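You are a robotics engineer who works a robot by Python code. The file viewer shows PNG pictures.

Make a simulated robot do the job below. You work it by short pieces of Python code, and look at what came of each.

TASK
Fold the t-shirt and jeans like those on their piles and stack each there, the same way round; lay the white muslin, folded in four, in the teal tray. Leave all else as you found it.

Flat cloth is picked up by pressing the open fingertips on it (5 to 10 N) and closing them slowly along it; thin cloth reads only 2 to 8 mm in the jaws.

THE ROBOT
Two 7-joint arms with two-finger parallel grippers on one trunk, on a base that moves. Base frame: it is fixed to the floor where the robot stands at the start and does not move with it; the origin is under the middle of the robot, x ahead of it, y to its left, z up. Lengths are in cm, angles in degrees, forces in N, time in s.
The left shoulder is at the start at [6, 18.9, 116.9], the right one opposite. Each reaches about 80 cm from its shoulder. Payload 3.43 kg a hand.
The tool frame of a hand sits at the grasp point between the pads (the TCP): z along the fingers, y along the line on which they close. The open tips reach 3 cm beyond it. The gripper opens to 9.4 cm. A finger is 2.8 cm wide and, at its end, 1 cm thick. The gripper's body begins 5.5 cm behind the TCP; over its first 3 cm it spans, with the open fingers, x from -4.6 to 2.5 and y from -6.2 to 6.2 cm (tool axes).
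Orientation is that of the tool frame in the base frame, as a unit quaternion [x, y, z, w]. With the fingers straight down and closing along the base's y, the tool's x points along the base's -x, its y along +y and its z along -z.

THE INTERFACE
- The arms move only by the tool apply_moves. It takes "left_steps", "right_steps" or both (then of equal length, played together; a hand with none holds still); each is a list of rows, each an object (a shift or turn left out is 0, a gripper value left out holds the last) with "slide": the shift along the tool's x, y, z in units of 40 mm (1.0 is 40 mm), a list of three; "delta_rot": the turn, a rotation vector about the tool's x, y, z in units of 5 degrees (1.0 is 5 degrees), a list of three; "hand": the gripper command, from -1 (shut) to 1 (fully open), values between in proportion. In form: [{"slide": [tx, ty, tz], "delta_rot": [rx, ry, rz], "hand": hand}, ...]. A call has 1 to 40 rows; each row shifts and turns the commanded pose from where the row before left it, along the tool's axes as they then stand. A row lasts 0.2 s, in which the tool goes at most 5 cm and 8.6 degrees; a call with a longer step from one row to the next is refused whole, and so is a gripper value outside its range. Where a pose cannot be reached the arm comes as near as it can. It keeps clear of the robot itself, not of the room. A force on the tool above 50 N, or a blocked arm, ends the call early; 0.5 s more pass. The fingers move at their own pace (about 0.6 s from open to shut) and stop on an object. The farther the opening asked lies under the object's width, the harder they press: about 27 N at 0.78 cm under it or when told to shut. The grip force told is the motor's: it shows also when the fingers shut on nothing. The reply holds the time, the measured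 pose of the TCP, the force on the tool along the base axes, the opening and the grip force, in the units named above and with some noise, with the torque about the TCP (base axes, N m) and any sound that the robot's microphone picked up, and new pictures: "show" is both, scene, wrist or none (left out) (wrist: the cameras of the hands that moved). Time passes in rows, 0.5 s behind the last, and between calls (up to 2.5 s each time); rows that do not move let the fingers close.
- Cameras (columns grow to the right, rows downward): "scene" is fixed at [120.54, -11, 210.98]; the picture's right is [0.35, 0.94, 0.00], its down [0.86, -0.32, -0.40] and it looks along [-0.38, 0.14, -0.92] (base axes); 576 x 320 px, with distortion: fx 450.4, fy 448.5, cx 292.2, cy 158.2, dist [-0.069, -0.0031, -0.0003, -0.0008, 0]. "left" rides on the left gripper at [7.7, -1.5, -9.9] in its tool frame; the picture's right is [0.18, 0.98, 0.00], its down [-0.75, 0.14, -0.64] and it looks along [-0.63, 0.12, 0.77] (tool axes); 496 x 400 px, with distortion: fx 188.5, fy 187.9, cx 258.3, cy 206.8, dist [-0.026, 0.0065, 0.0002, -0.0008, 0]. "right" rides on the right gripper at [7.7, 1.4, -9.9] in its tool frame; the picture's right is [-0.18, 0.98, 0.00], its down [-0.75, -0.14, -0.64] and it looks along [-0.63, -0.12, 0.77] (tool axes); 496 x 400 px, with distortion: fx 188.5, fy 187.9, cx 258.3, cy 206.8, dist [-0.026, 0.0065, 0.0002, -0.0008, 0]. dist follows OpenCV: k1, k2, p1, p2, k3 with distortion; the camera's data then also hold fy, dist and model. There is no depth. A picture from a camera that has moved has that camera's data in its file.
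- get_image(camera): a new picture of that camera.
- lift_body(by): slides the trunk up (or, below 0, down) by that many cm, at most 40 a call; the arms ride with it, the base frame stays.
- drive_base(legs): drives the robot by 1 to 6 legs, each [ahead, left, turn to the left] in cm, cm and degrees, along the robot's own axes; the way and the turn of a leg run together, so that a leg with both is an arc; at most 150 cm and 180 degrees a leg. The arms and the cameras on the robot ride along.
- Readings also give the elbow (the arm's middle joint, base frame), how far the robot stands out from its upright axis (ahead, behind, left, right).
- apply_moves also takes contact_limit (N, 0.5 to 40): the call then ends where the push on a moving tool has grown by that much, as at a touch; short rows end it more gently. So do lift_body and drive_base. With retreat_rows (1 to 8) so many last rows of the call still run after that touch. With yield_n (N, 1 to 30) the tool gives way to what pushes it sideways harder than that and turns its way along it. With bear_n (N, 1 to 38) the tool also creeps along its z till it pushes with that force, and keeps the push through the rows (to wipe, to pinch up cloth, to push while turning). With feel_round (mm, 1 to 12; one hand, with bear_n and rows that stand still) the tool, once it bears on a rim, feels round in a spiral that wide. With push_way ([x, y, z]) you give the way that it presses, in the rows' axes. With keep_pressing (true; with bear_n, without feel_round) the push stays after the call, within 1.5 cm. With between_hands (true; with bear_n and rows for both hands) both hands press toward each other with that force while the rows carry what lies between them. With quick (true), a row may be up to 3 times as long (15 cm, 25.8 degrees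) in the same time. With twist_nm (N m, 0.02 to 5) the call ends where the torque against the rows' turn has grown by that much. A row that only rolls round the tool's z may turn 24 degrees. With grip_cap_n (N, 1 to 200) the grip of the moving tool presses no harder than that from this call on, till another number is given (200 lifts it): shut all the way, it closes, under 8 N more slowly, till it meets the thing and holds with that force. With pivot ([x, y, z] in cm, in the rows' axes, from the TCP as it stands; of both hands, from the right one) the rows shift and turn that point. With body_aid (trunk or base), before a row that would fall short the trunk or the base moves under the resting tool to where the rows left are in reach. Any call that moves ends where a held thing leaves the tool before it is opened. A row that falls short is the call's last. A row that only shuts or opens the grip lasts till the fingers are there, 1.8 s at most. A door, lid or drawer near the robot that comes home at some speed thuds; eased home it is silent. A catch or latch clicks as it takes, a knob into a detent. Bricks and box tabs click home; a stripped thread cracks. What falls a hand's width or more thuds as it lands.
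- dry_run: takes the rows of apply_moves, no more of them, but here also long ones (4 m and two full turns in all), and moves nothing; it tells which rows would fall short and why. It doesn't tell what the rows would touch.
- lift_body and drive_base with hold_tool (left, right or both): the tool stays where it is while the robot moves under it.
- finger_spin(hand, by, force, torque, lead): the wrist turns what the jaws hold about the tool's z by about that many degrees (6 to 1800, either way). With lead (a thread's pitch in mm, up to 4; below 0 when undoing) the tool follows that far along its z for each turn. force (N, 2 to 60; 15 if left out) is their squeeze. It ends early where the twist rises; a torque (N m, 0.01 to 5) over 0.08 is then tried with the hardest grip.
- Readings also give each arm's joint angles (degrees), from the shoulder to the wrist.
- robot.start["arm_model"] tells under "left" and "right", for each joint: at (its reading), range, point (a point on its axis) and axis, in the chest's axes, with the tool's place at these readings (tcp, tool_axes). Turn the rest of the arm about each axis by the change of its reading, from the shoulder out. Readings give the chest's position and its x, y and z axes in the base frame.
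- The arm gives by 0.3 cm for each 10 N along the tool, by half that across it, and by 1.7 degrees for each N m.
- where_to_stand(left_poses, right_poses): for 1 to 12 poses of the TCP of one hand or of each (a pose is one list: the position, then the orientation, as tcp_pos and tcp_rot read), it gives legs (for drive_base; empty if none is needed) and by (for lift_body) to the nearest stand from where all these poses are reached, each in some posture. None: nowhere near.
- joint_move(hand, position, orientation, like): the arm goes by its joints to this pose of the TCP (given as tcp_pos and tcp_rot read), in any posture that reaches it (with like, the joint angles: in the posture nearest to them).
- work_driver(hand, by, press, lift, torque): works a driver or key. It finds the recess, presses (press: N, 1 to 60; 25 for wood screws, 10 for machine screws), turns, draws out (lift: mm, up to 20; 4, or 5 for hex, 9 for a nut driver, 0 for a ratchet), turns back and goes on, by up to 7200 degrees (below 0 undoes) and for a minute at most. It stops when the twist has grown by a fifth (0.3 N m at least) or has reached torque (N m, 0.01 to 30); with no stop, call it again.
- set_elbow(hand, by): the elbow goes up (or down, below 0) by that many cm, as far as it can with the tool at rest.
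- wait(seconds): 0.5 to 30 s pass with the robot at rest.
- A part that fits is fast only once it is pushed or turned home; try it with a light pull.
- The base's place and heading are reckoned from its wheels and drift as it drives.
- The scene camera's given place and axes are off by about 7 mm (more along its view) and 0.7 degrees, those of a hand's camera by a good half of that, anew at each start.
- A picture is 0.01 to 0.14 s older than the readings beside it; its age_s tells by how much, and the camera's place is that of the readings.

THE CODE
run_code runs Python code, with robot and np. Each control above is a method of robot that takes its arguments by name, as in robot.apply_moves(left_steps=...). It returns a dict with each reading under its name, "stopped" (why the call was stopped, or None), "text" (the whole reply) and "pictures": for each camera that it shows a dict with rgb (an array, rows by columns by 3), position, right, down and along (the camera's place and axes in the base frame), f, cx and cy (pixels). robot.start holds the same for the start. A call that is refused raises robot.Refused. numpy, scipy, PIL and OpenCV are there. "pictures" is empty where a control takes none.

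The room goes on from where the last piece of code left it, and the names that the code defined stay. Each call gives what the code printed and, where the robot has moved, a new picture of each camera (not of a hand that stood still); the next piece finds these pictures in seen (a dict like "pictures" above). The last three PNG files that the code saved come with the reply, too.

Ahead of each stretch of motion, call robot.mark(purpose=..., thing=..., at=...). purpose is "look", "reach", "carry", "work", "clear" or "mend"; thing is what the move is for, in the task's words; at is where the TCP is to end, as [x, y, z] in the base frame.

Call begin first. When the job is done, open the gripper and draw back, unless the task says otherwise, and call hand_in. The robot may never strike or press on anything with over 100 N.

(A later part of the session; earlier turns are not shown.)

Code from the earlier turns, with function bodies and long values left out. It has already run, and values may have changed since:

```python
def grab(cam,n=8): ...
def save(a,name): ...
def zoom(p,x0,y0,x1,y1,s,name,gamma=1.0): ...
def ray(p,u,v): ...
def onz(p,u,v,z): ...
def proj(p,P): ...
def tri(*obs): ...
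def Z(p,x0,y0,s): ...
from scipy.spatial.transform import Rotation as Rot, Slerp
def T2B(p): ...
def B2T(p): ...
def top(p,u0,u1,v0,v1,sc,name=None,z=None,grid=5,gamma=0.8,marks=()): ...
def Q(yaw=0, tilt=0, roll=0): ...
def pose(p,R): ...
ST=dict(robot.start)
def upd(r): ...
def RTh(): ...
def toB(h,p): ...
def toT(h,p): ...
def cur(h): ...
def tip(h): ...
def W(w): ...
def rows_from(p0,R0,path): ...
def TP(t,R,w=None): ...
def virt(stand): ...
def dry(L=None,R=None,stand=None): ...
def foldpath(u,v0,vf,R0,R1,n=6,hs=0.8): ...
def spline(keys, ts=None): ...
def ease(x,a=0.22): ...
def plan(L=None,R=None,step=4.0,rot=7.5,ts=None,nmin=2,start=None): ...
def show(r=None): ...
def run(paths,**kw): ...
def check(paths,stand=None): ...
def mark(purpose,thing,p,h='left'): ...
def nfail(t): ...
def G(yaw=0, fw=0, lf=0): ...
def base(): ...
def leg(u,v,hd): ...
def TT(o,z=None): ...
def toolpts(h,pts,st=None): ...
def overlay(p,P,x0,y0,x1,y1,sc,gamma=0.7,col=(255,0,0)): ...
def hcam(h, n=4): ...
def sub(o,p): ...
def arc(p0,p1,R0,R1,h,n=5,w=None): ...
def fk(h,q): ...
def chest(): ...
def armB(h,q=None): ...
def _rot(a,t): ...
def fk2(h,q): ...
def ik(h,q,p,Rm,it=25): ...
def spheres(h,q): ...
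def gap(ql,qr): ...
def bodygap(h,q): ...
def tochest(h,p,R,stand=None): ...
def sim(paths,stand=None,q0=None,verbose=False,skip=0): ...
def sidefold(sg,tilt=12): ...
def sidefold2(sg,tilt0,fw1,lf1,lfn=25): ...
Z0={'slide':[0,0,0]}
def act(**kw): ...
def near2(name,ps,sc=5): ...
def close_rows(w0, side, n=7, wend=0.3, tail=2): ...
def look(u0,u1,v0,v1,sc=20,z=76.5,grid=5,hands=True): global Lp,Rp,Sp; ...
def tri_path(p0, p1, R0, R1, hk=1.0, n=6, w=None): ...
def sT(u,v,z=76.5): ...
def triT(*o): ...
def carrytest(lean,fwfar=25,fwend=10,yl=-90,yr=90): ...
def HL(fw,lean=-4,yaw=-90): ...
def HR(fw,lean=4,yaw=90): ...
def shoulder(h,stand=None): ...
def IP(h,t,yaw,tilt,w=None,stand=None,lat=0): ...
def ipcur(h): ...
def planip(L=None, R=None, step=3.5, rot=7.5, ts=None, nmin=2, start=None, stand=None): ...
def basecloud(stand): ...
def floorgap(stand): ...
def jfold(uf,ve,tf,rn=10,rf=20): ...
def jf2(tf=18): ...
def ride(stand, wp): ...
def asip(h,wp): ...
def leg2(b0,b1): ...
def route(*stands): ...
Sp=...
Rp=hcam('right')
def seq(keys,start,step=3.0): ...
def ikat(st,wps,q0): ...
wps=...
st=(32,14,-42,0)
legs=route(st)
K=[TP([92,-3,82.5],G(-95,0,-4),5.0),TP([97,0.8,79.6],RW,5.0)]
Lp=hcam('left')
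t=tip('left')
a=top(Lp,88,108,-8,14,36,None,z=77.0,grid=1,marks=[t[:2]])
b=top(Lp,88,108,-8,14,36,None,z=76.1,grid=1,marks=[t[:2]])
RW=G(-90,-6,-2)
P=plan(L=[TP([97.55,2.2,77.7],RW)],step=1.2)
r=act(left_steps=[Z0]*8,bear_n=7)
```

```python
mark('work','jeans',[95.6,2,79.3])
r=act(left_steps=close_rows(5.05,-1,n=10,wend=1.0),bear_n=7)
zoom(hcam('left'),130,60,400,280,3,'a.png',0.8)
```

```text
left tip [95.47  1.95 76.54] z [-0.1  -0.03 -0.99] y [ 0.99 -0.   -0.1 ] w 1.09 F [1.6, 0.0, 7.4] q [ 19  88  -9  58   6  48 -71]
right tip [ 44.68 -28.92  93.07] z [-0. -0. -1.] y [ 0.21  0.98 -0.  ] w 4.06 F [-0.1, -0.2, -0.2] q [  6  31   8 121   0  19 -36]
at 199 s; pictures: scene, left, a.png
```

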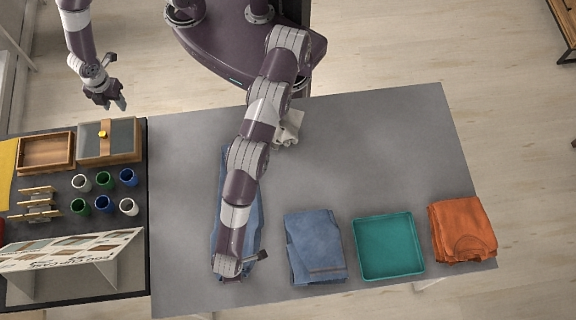

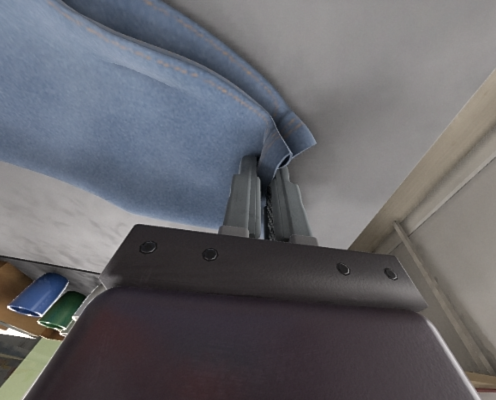

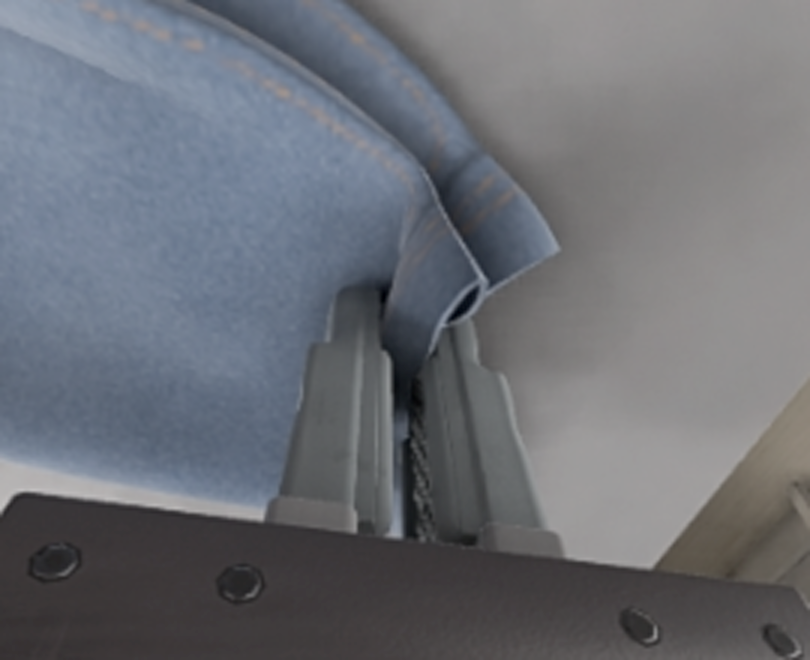

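```python
K=[TP([94.6,2,77.8],RW),TP([86.5,2,86.5],G(-90,0,-4)),TP([77.5,2,93.2],G(-90,5,-8)),TP([69,2,88.5],G(-90,9,-10)),TP([60.3,2,80.6],G(-90,12,-8))]
P=plan(L=K,step=2.6)
print(sim(P,verbose=True)[0]); check(P)
```

```text
0 27.8 [0. 0.] 16.4 [ 19.  88.  -9.  57.   5.  48. -71.] [  6.  31.   8. 121.  -0.  19. -36.]
1 27.8 [0. 0.] 16.4 [ 19.  87.  -9.  60.   6.  47. -71.] [  6.  31.   8. 121.  -0.  19. -36.]
2 27.8 [0. 0.] 16.4 [ 19.  84.  -8.  63.   6.  45. -71.] [  6.  31.   8. 121.  -0.  19. -36.]
3 27.8 [0. 0.] 16.4 [ 18.  80.  -7.  69.   6.  42. -71.] [  6.  31.   8. 121.  -0.  19. -36.]
4 27.8 [0. 0.] 16.4 [ 18.  75.  -5.  76.   7.  38. -71.] [  6.  31.   8. 121.  -0.  19. -36.]
5 27.8 [0. 0.] 16.4 [ 17.  69.  -4.  83.   7.  34. -71.] [  6.  31.   8. 121.  -0.  19. -36.]
6 27.8 [0. 0.] 16.4 [ 16.  64.  -3.  90.   8.  30. -70.] [  6.  31.   8. 121.  -0.  19. -36.]
7 27.8 [0. 0.] 16.4 [ 15.  59.  -1.  96.   8.  26. -70.] [  6.  31.   8. 121.  -0.  19. -36.]
8 27.8 [0. 0.] 16.4 [ 14.  54.  -0. 102.   9.  23. -70.] [  6.  31.   8. 121.  -0.  19. -36.]
9 27.8 [0. 0.] 16.4 [ 13.  49.   1. 107.  11.  20. -71.] [  6.  31.   8. 121.  -0.  19. -36.]
10 27.8 [0. 0.] 16.4 [ 12.  44.   1. 113.  13.  17. -72.] [  6.  31.   8. 121.  -0.  19. -36.]
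11 27.8 [0. 0.] 16.4 [ 10.  39.   2. 118.  15.  15. -73.] [  6.  31.   8. 121.  -0.  19. -36.]
12 27.8 [0. 0.] 16.4 [  9.  35.   3. 122.  19.  12. -75.] [  6.  31.   8. 121.  -0.  19. -36.]
13 27.8 [0. 0.] 16.4 [  7.  32.   6. 126.  26.   8. -80.] [  6.  31.   8. 121.  -0.  19. -36.]
14 27.8 [0. 0.] 16.4 [  4.  25.  18. 123.  40.   5. -91.] [  6.  31.   8. 121.  -0.  19. -36.]
15 27.8 [0. 0.] 14.4 [  2.  14.  38. 115.  50.   3. -99.] [  6.  31.   8. 121.  -0.  19. -36.]
16 27.4 [0. 0.] 12.4 [  -1.    3.   57.  107.   55.    2. -101.] [  6.  31.   8. 121.  -0.  19. -36.]
17 26.6 [0. 0.] 10.3 [  -5.   -5.   70.  101.   58.    0. -100.] [  6.  31.   8. 121.  -0.  19. -36.]
18 25.9 [0. 0.] 8.8 [ -9.  -9.  78.  98.  60.  -2. -99.] [  6.  31.   8. 121.  -0.  19. -36.]
19 25.4 [0. 0.] 7.3 [-13. -12.  85.  95.  61.  -4. -96.] [  6.  31.   8. 121.  -0.  19. -36.]
20 25.1 [0. 0.] 5.9 [-17. -13.  90.  92.  63.  -5. -93.] [  6.  31.   8. 121.  -0.  19. -36.]
21 24.2 [0. 0.] 5.0 [-21. -12.  93.  90.  59.  -7. -85.] [  6.  31.   8. 121.  -0.  19. -36.]
22 23.3 [0. 0.] 4.6 [-24.  -9.  93.  90.  51.  -9. -75.] [  6.  31.   8. 121.  -0.  19. -36.]
23 22.7 [0. 0.] 4.3 [-27.  -6.  93.  89.  48. -11. -69.] [  6.  31.   8. 121.  -0.  19. -36.]
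24 22.3 [0. 0.] 4.1 [-28.  -5.  93.  88.  46. -12. -66.] [  6.  31.   8. 121.  -0.  19. -36.]
25 22.2 [0. 0.] 4.0 [-28.  -4.  93.  88.  46. -12. -65.] [  6.  31.   8. 121.  -0.  19. -36.]
{'gap': 22.2, 'at': 25, 'err': [0.0, 0.0], 'body': 4.0}
26 rows: every row is in reach
at 199 s; pictures: scene
```

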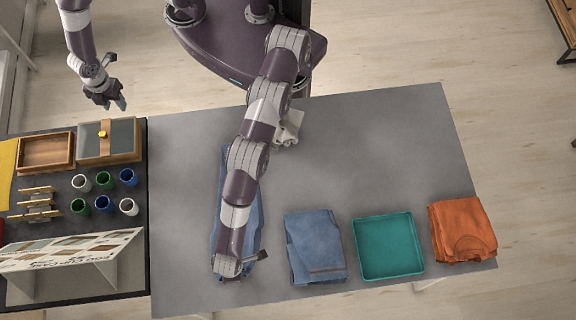

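```python
K=[TP([94.6,2,77.8],RW),TP([86.5,2,86.5],G(-90,0,-4)),TP([77.5,2,93.2],G(-90,4,-7)),TP([69,2,88.5],G(-90,8,-9)),TP([60.3,2,80.6],G(-90,10,-8))]
P=plan(L=K,step=2.6)
print(sim(P)[0])
mark('work','jeans',K[-1][0])
r=run(P)
look(46,86,-14,24,22,78)
```

```text
{'gap': 22.8, 'at': 25, 'err': [0.0, 0.0], 'body': 4.5}
["left joints allow a turn about the tool's z of: [130.0, -240.0]", 'stops so far: 1']
left tip [60.13  2.09 80.44] z [ 0.16 -0.14 -0.98] y [0.99 0.01 0.16] w 1.02 F [0.5, -0.4, 0.2] q [-26  -6  95  87  43  -9 -65]
right tip [ 44.67 -28.98  93.05] z [-0. -0. -1.] y [ 0.21  0.98 -0.  ] w 4.06 F [-0.1, 0.0, -0.1] q [  6  31   8 121  -1  20 -36]
at 205 s; pictures: scene, left, s.png, h.png
```

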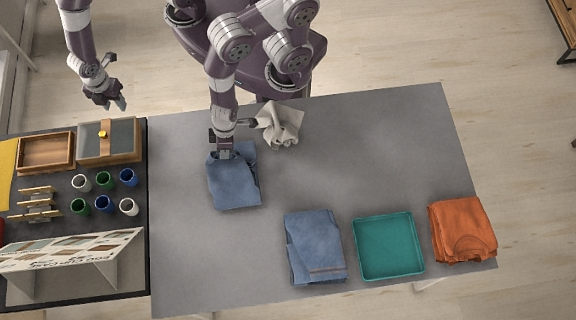

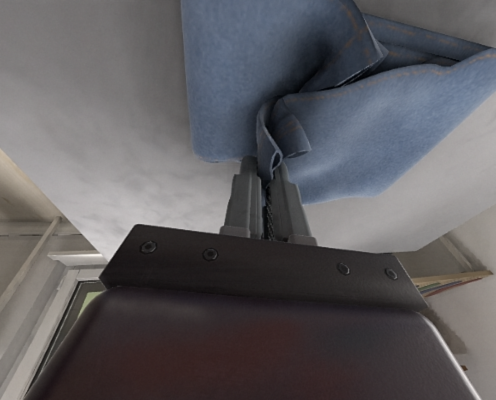

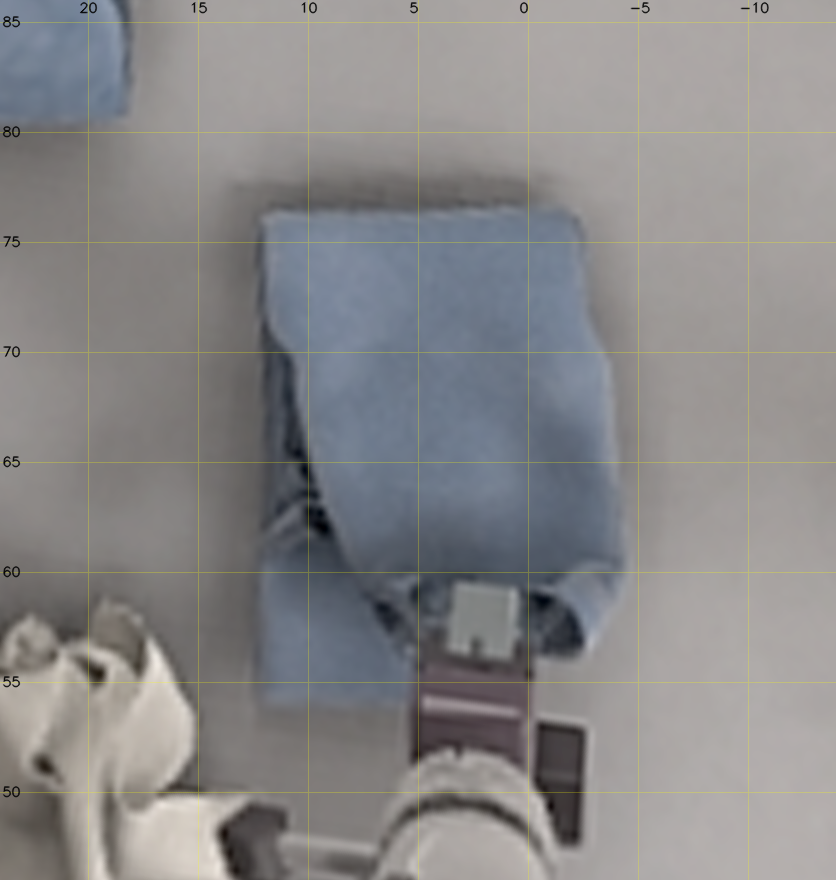

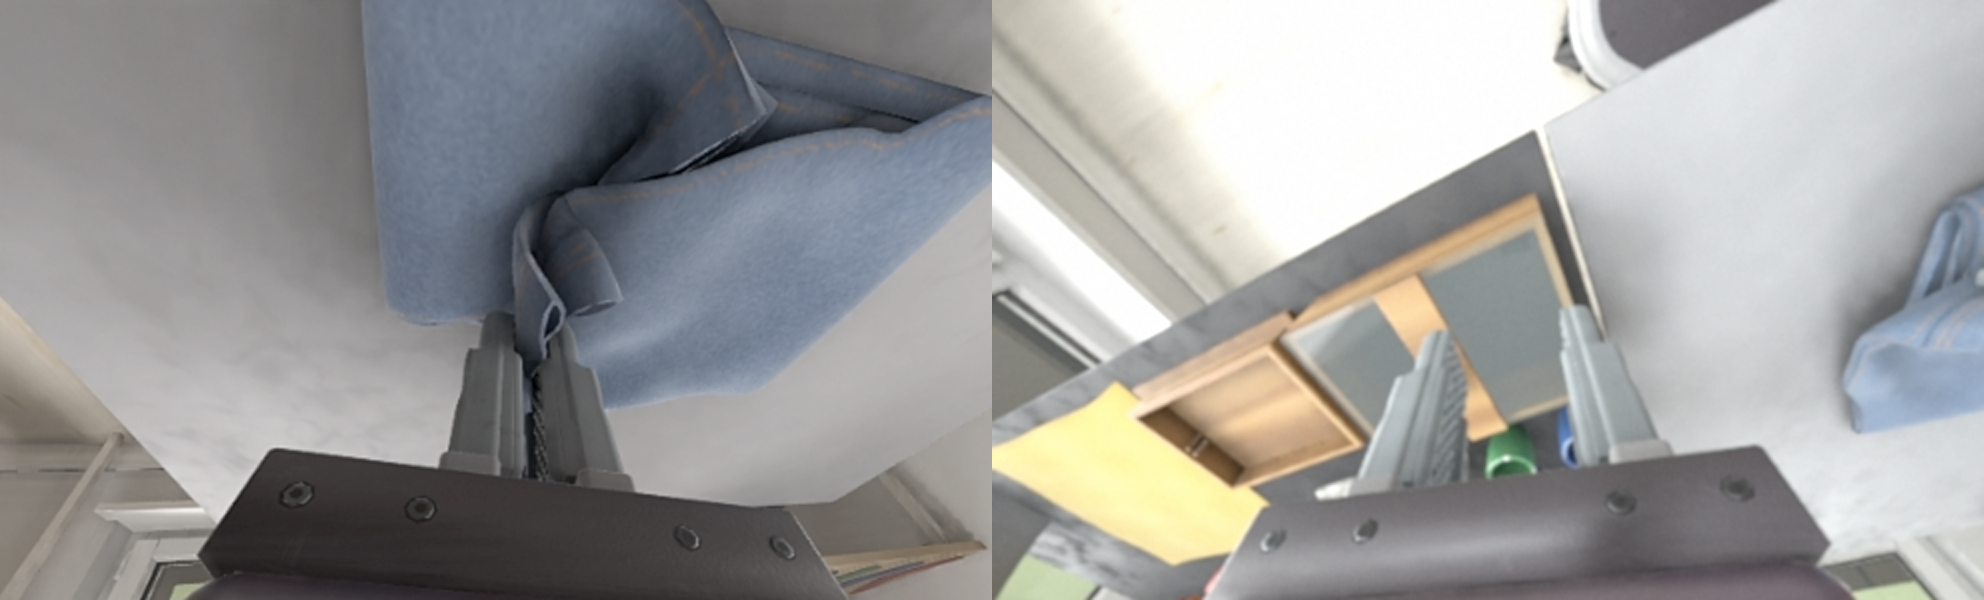

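```python
t=tip('left')
top(Lp,48,78,-6,16,34,'a.png',z=77.3,grid=1,marks=[t[:2]])
zoom(Lp,170,0,496,220,4,'b.png',0.65)
zoom(Rp,400,70,496,240,7,'c.png',1.0)
```

```text
at 205 s; pictures: a.png, b.png, c.png
```

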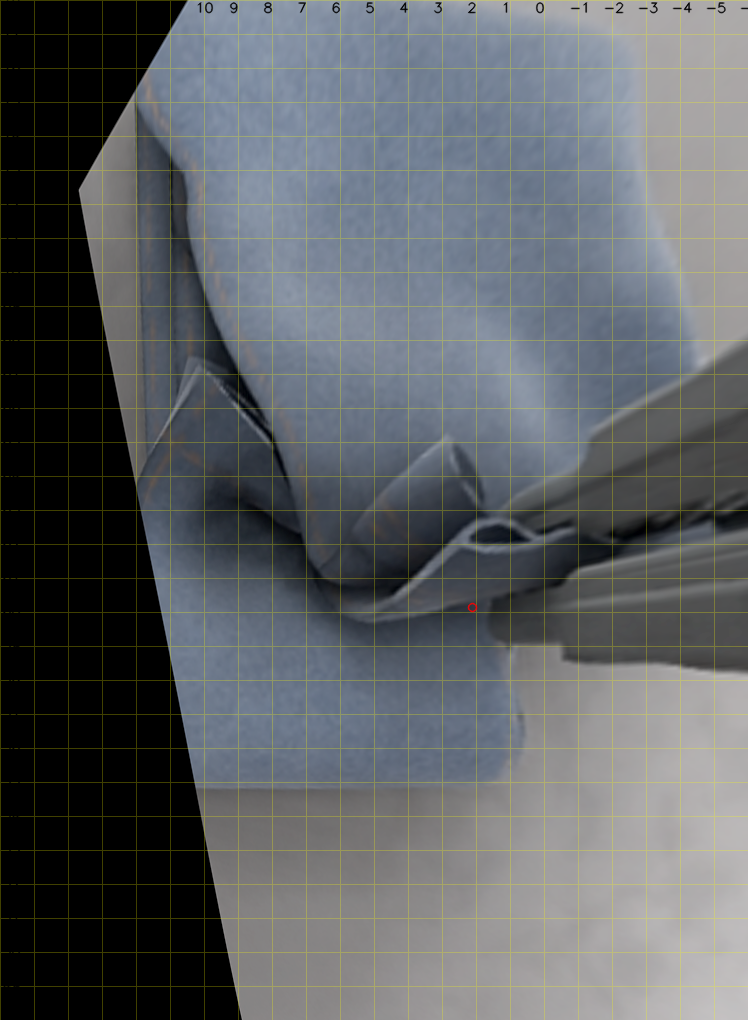

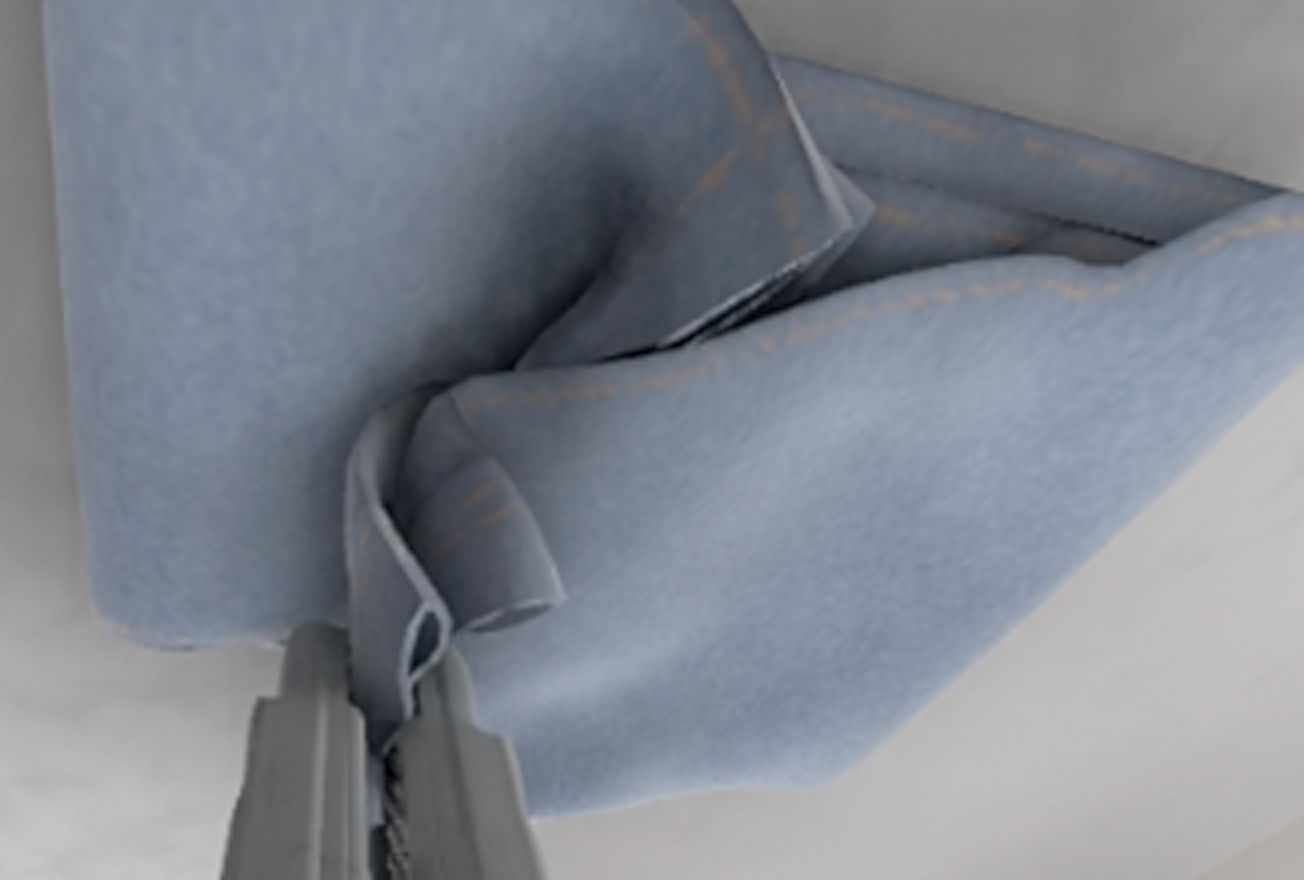

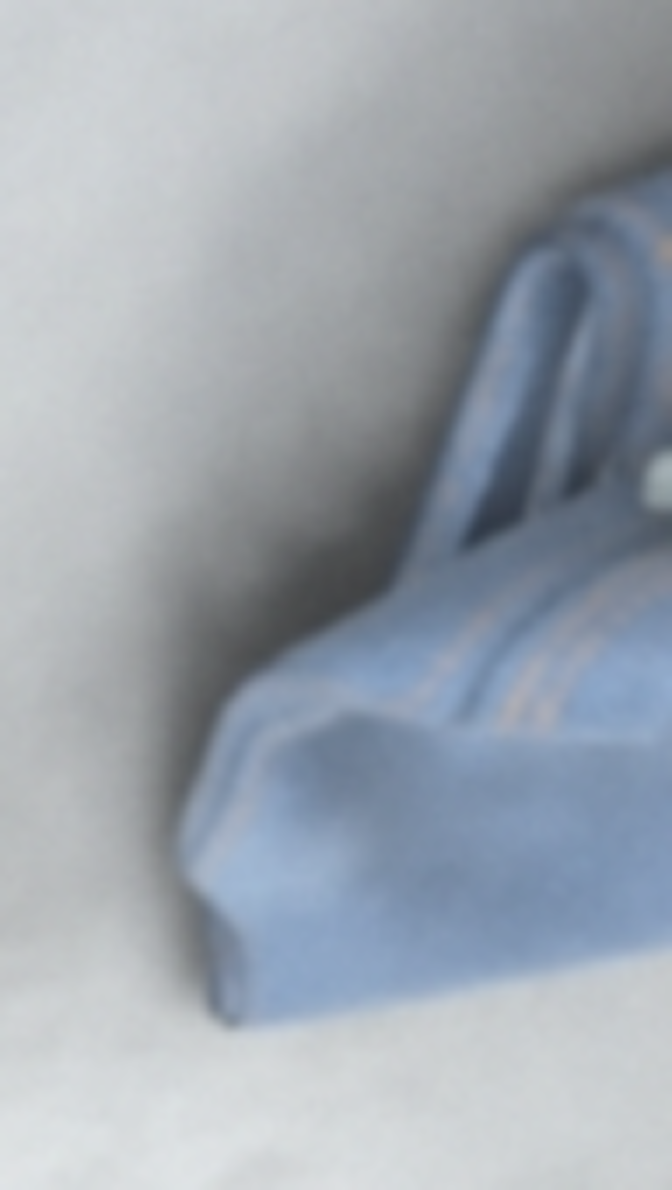

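```python
RG=G(-90,12,-4)
P1=plan(L=[TP([59.2,2.1,80.3],G(-90,11,-7))],step=0.6)
P2=plan(L=[TP([57.3,3.2,80.2],RG,6.3)],step=0.5,start={'left':P1['left'][-1]},nmin=6)
P={'left':P1['left']+P2['left']}
P3=plan(L=[TP([57.3,3.2,76.7],RG)],start={'left':P['left'][-1]})
print(sim({'left':P['left']+P3['left']},verbose=True)[0]); check({'left':P['left']+P3['left']})
```

```text
0 22.3 [0. 0.] 4.2 [-28.  -4.  93.  88.  45. -10. -64.] [  6.  31.   8. 121.  -1.  20. -36.]
1 21.5 [0. 0.] 3.9 [-30.  -2.  91.  89.  47. -11. -64.] [  6.  31.   8. 121.  -1.  20. -36.]
2 21.3 [0. 0.] 3.8 [-31.  -2.  91.  89.  47. -12. -64.] [  6.  31.   8. 121.  -1.  20. -36.]
3 20.9 [0. 0.] 3.6 [-32.  -1.  90.  90.  49. -12. -64.] [  6.  31.   8. 121.  -1.  20. -36.]
4 20.4 [0. 0.] 3.3 [-33.   0.  89.  91.  50. -13. -64.] [  6.  31.   8. 121.  -1.  20. -36.]
5 19.9 [0. 0.] 3.0 [-35.   1.  87.  92.  52. -13. -64.] [  6.  31.   8. 121.  -1.  20. -36.]
6 19.4 [0. 0.] 2.6 [-36.   2.  86.  93.  53. -13. -65.] [  6.  31.   8. 121.  -1.  20. -36.]
7 19.2 [0. 0.] 2.5 [-37.   3.  86.  93.  54. -14. -65.] [  6.  31.   8. 121.  -1.  20. -36.]
8 19.2 [0. 0.] 2.5 [-37.   5.  89.  88.  53. -14. -63.] [  6.  31.   8. 121.  -1.  20. -36.]
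9 19.3 [0. 0.] 2.5 [-37.   8.  93.  82.  51. -14. -62.] [  6.  31.   8. 121.  -1.  20. -36.]
{'gap': 19.2, 'at': 7, 'err': [0.0, 0.0], 'body': 2.5}
10 rows: every row is in reach
at 205 s; pictures: scene
```

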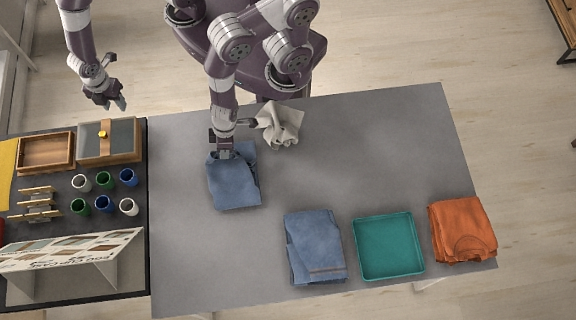

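```python
RG=G(-90,10,-3)
P2=plan(L=[TP([57.3,3.2,80.2],RG,6.3)],step=0.5,start={'left':P1['left'][-1]},nmin=6)
P={'left':P1['left']+P2['left']}
print(sim(P)[0])
mark('work','jeans',P['left'][-1][0])
r=run(P)
look(46,86,-14,24,22,78); t=tip('left')
top(Lp,48,78,-6,16,34,'a.png',z=77.5,grid=1,marks=[t[:2]])
```

```text
{'gap': 19.6, 'at': 7, 'err': [0.0, 0.0], 'body': 3.4}
["left joints allow a turn about the tool's z of: [140.0, -270.0]", 'stops so far: 1']
left tip [57.29  3.24 80.1 ] z [ 0.18 -0.05 -0.98] y [0.98 0.   0.18] w 6.27 F [-0.5, -0.3, 0.2] q [-36   7  81  96  48 -13 -60]
right tip [ 44.66 -29.    93.04] z [-0. -0. -1.] y [ 0.21  0.98 -0.  ] w 4.06 F [0.1, -0.4, -0.2] q [  6  31  10 120  -1  20 -36]
at 207 s; pictures: scene, left, s.png, h.png, a.png
```

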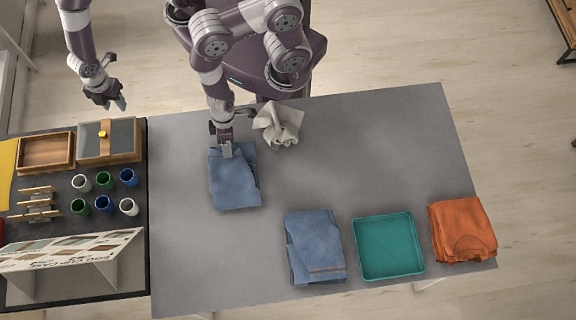

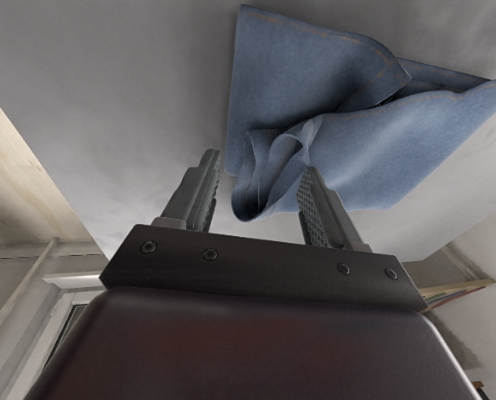

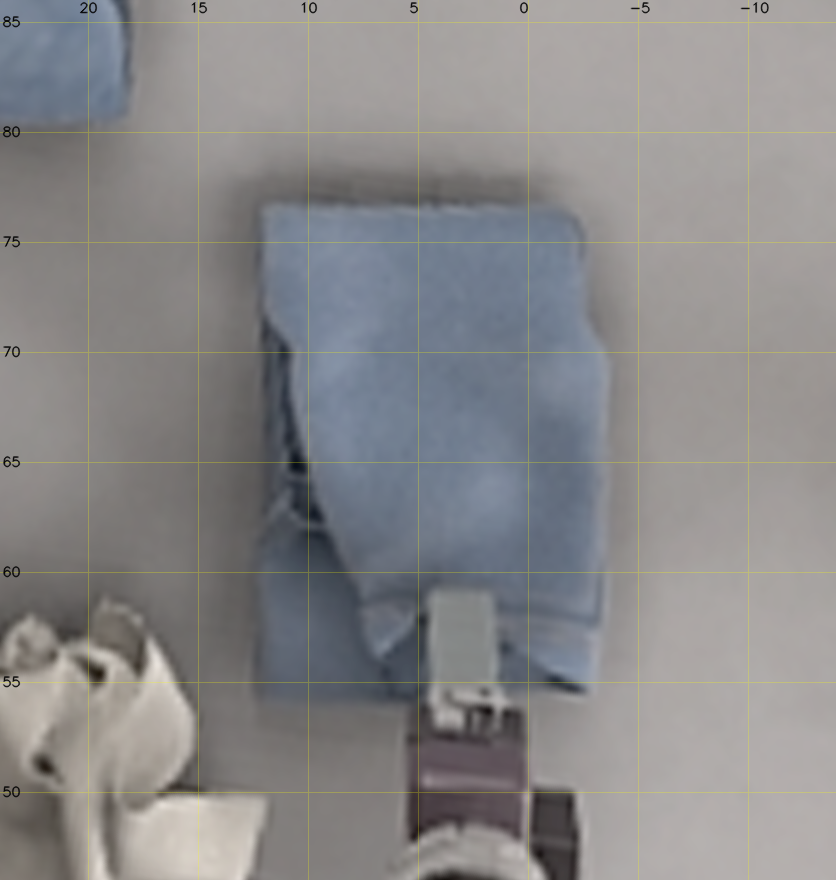

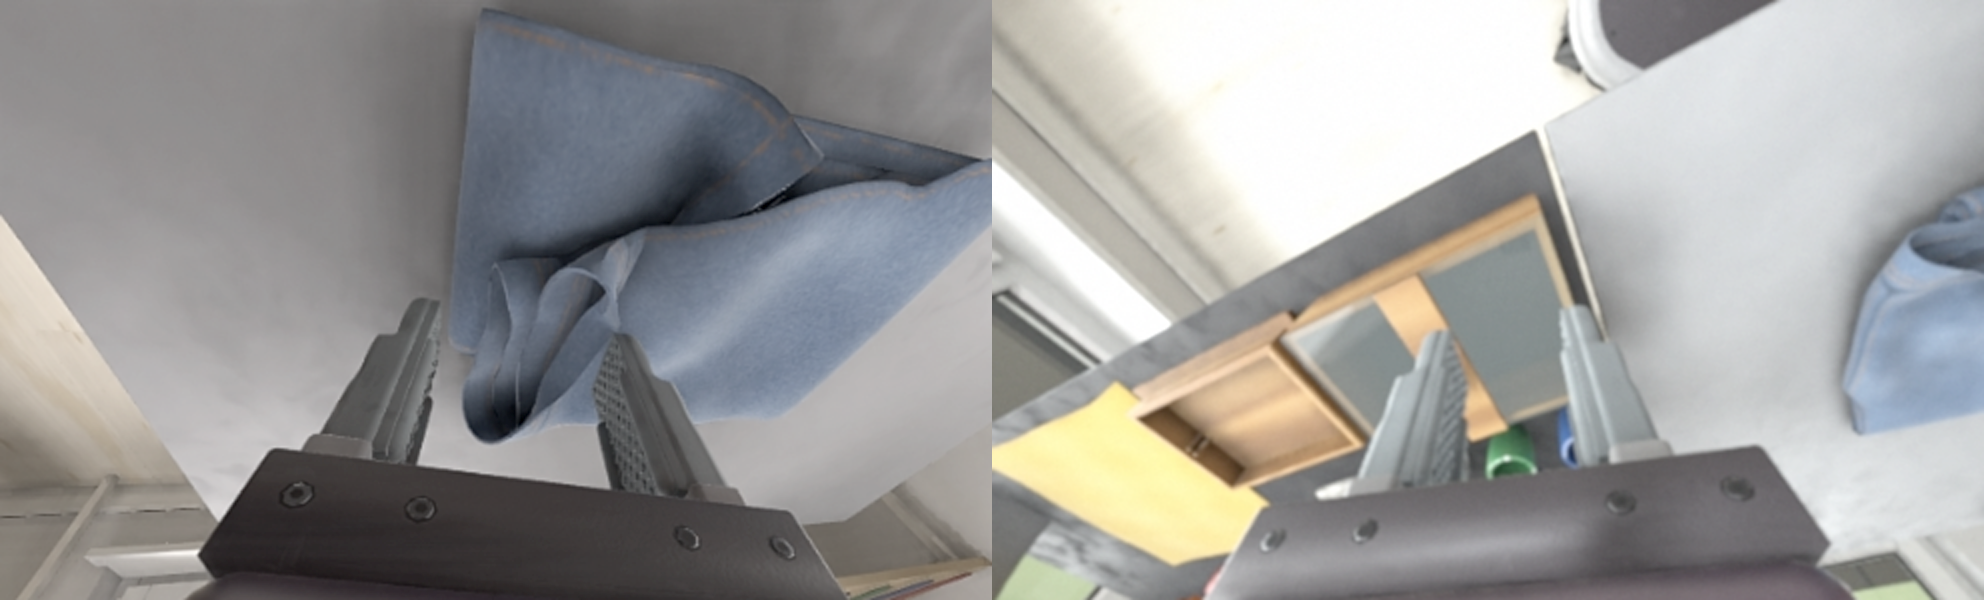

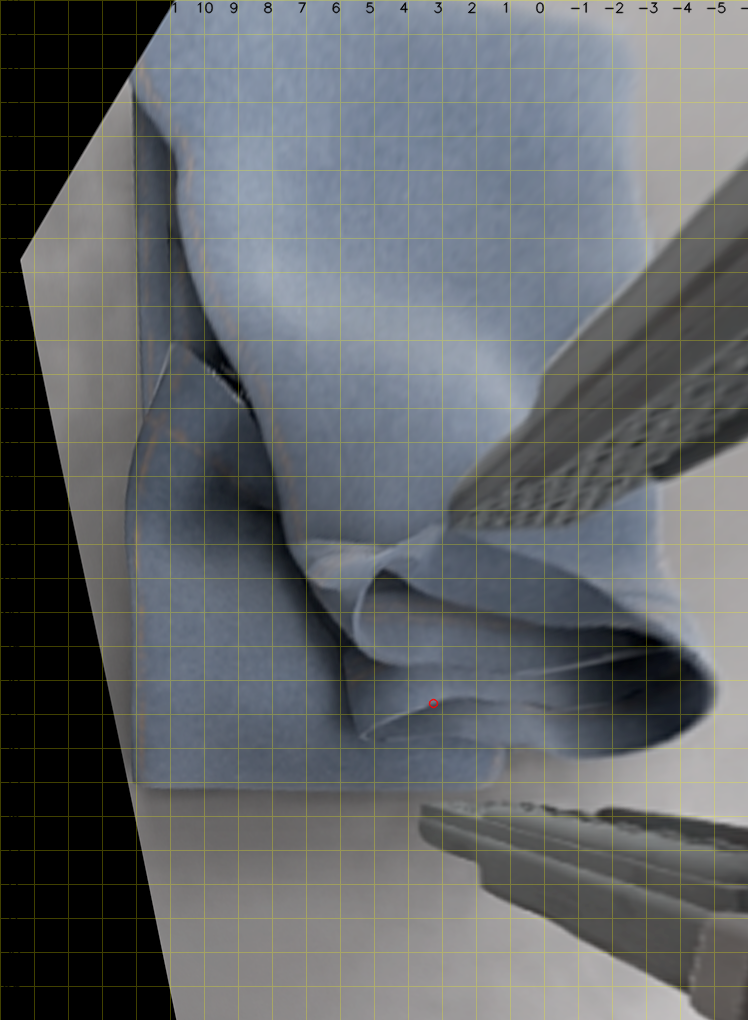

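```python
mark('reach','jeans',[56.8,3.9,79.7])
P=plan(L=[TP([57.0,3.8,77.9],RG)],step=1.2)
print(sim(P)[0])
r=run(P)
r=act(left_steps=[Z0]*8,bear_n=8)
zoom(hcam('left'),130,0,450,280,3,'a.png',0.7)
```

```text
{'gap': 19.3, 'at': 0, 'err': [0.0, 0.0], 'body': 2.7}
["left joints allow a turn about the tool's z of: [140.0, -250.0]", 'stops so far: 1']
left tip [57.01  3.73 78.01] z [ 0.17 -0.05 -0.98] y [0.98 0.01 0.17] w 6.3 F [-0.4, -0.7, 0.7] q [-36   7  86  91  46 -13 -57]
right tip [ 44.66 -29.    93.05] z [-0. -0. -1.] y [ 0.21  0.98 -0.  ] w 4.06 F [0.0, -0.2, 0.0] q [  6  30  10 120   0  21 -36]
left tip [57.13  3.78 77.31] z [ 0.18 -0.05 -0.98] y [0.98 0.01 0.18] w 6.27 F [-1.6, 0.0, 3.8] q [-35   9  87  89  45 -13 -57]
right tip [ 44.63 -28.99  93.05] z [-0. -0. -1.] y [ 0.21  0.98 -0.  ] w 4.06 F [0.1, -0.1, 0.0] q [  6  30  10 120   0  21 -36]
at 210 s; pictures: scene, left, a.png
```

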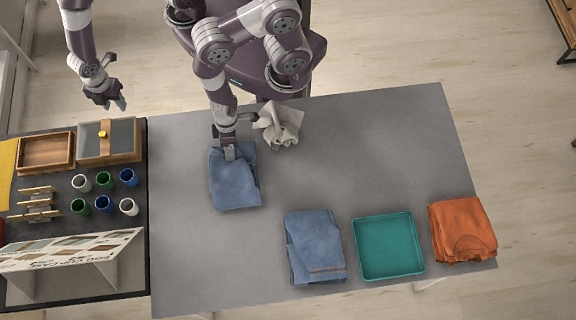

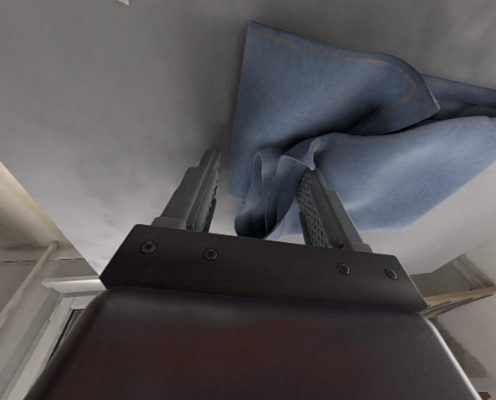

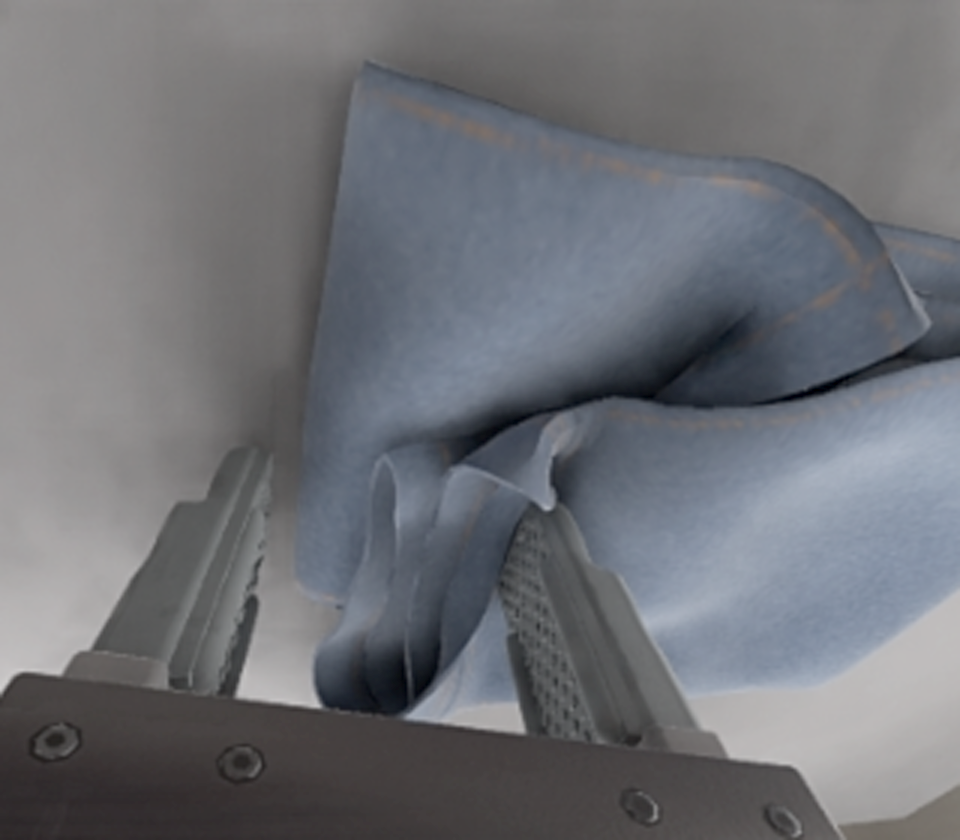

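```python
r=act(left_steps=[Z0]*8,bear_n=10)
zoom(hcam('left'),130,0,450,280,3,'a.png',0.7)
```

```text
left tip [57.12  3.76 77.02] z [ 0.18 -0.05 -0.98] y [0.98 0.01 0.18] w 6.27 F [-2.2, 0.9, 9.0] q [-36  10  87  88  45 -14 -57]
right tip [ 44.59 -28.95  93.07] z [-0. -0. -1.] y [ 0.21  0.98 -0.  ] w 4.06 F [0.1, -0.2, 0.0] q [  6  30  10 120   0  21 -36]
at 213 s; pictures: scene, a.png
```

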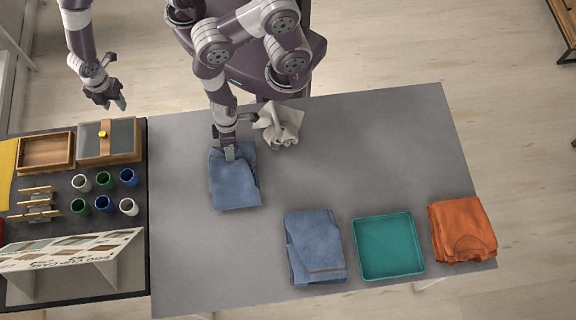

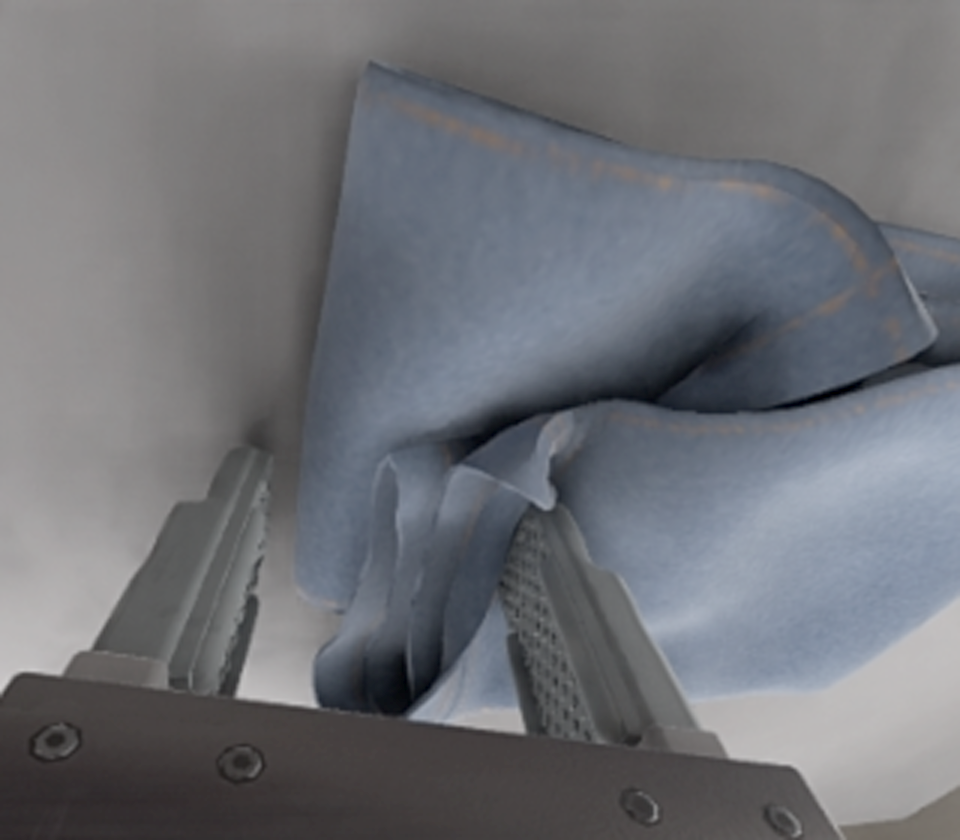

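```python
def close_path(h,side,w0,wend,n,R1=None,tail=2):
    p,R0=cur(h); I=tip(h)+R0.apply([0,side*w0/2,0]); sl=Slerp([0,1],Rot.concatenate([R0,R1 if R1 is not None else R0])); out=[]
    for w in np.linspace(w0,0,n+1)[1:]:
        we=max(w,wend); R=sl((w0-we)/(w0-wend)); out.append(TP(I-R.apply([0,side*we/2,0]),R,w))
    return {h:out+[out[-1]]*tail}
P=close_path('left',+1,6.27,2.0,12,G(-90,14,-3))
print(sim(P)[0]); print(rows_from(*cur('left'),P['left'])[-4:])
mark('work','jeans',P['left'][-1][0])
r=run(P,bear_n=10)
zoom(hcam('left'),130,0,450,280,3,'a.png',0.7)
```

```text
{'gap': 19.5, 'at': 0, 'err': [0.0, 0.0], 'body': 2.9}
[{'slide': [0.0, 0.0, 0.0], 'delta_rot': [0.0, 0.0, 0.0], 'hand': -0.8888297872340426}, {'slide': [0.0, 0.0, 0.0], 'delta_rot': [0.0, 0.0, 0.0], 'hand': -1.0}, {'slide': [0.0, 0.0, 0.0], 'delta_rot': [0.0, 0.0, 0.0], 'hand': -1.0}, {'slide': [0.0, 0.0, 0.0], 'delta_rot': [0.0, 0.0, 0.0], 'hand': -1.0}]
["left joints allow a turn about the tool's z of: [130.0, -250.0]", 'stops so far: 1']
left tip [59.19  3.68 77.6 ] z [ 0.23 -0.05 -0.97] y [0.97 0.01 0.23] w 1.72 F [-3.0, 0.6, 10.2] q [-33  11  84  90  46 -17 -60]
right tip [ 44.59 -28.95  93.07] z [-0. -0. -1.] y [ 0.21  0.98 -0.  ] w 4.06 F [-0.1, -0.1, -0.1] q [  6  30  10 120   0  21 -36]
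at 216 s; pictures: scene, left, a.png
```

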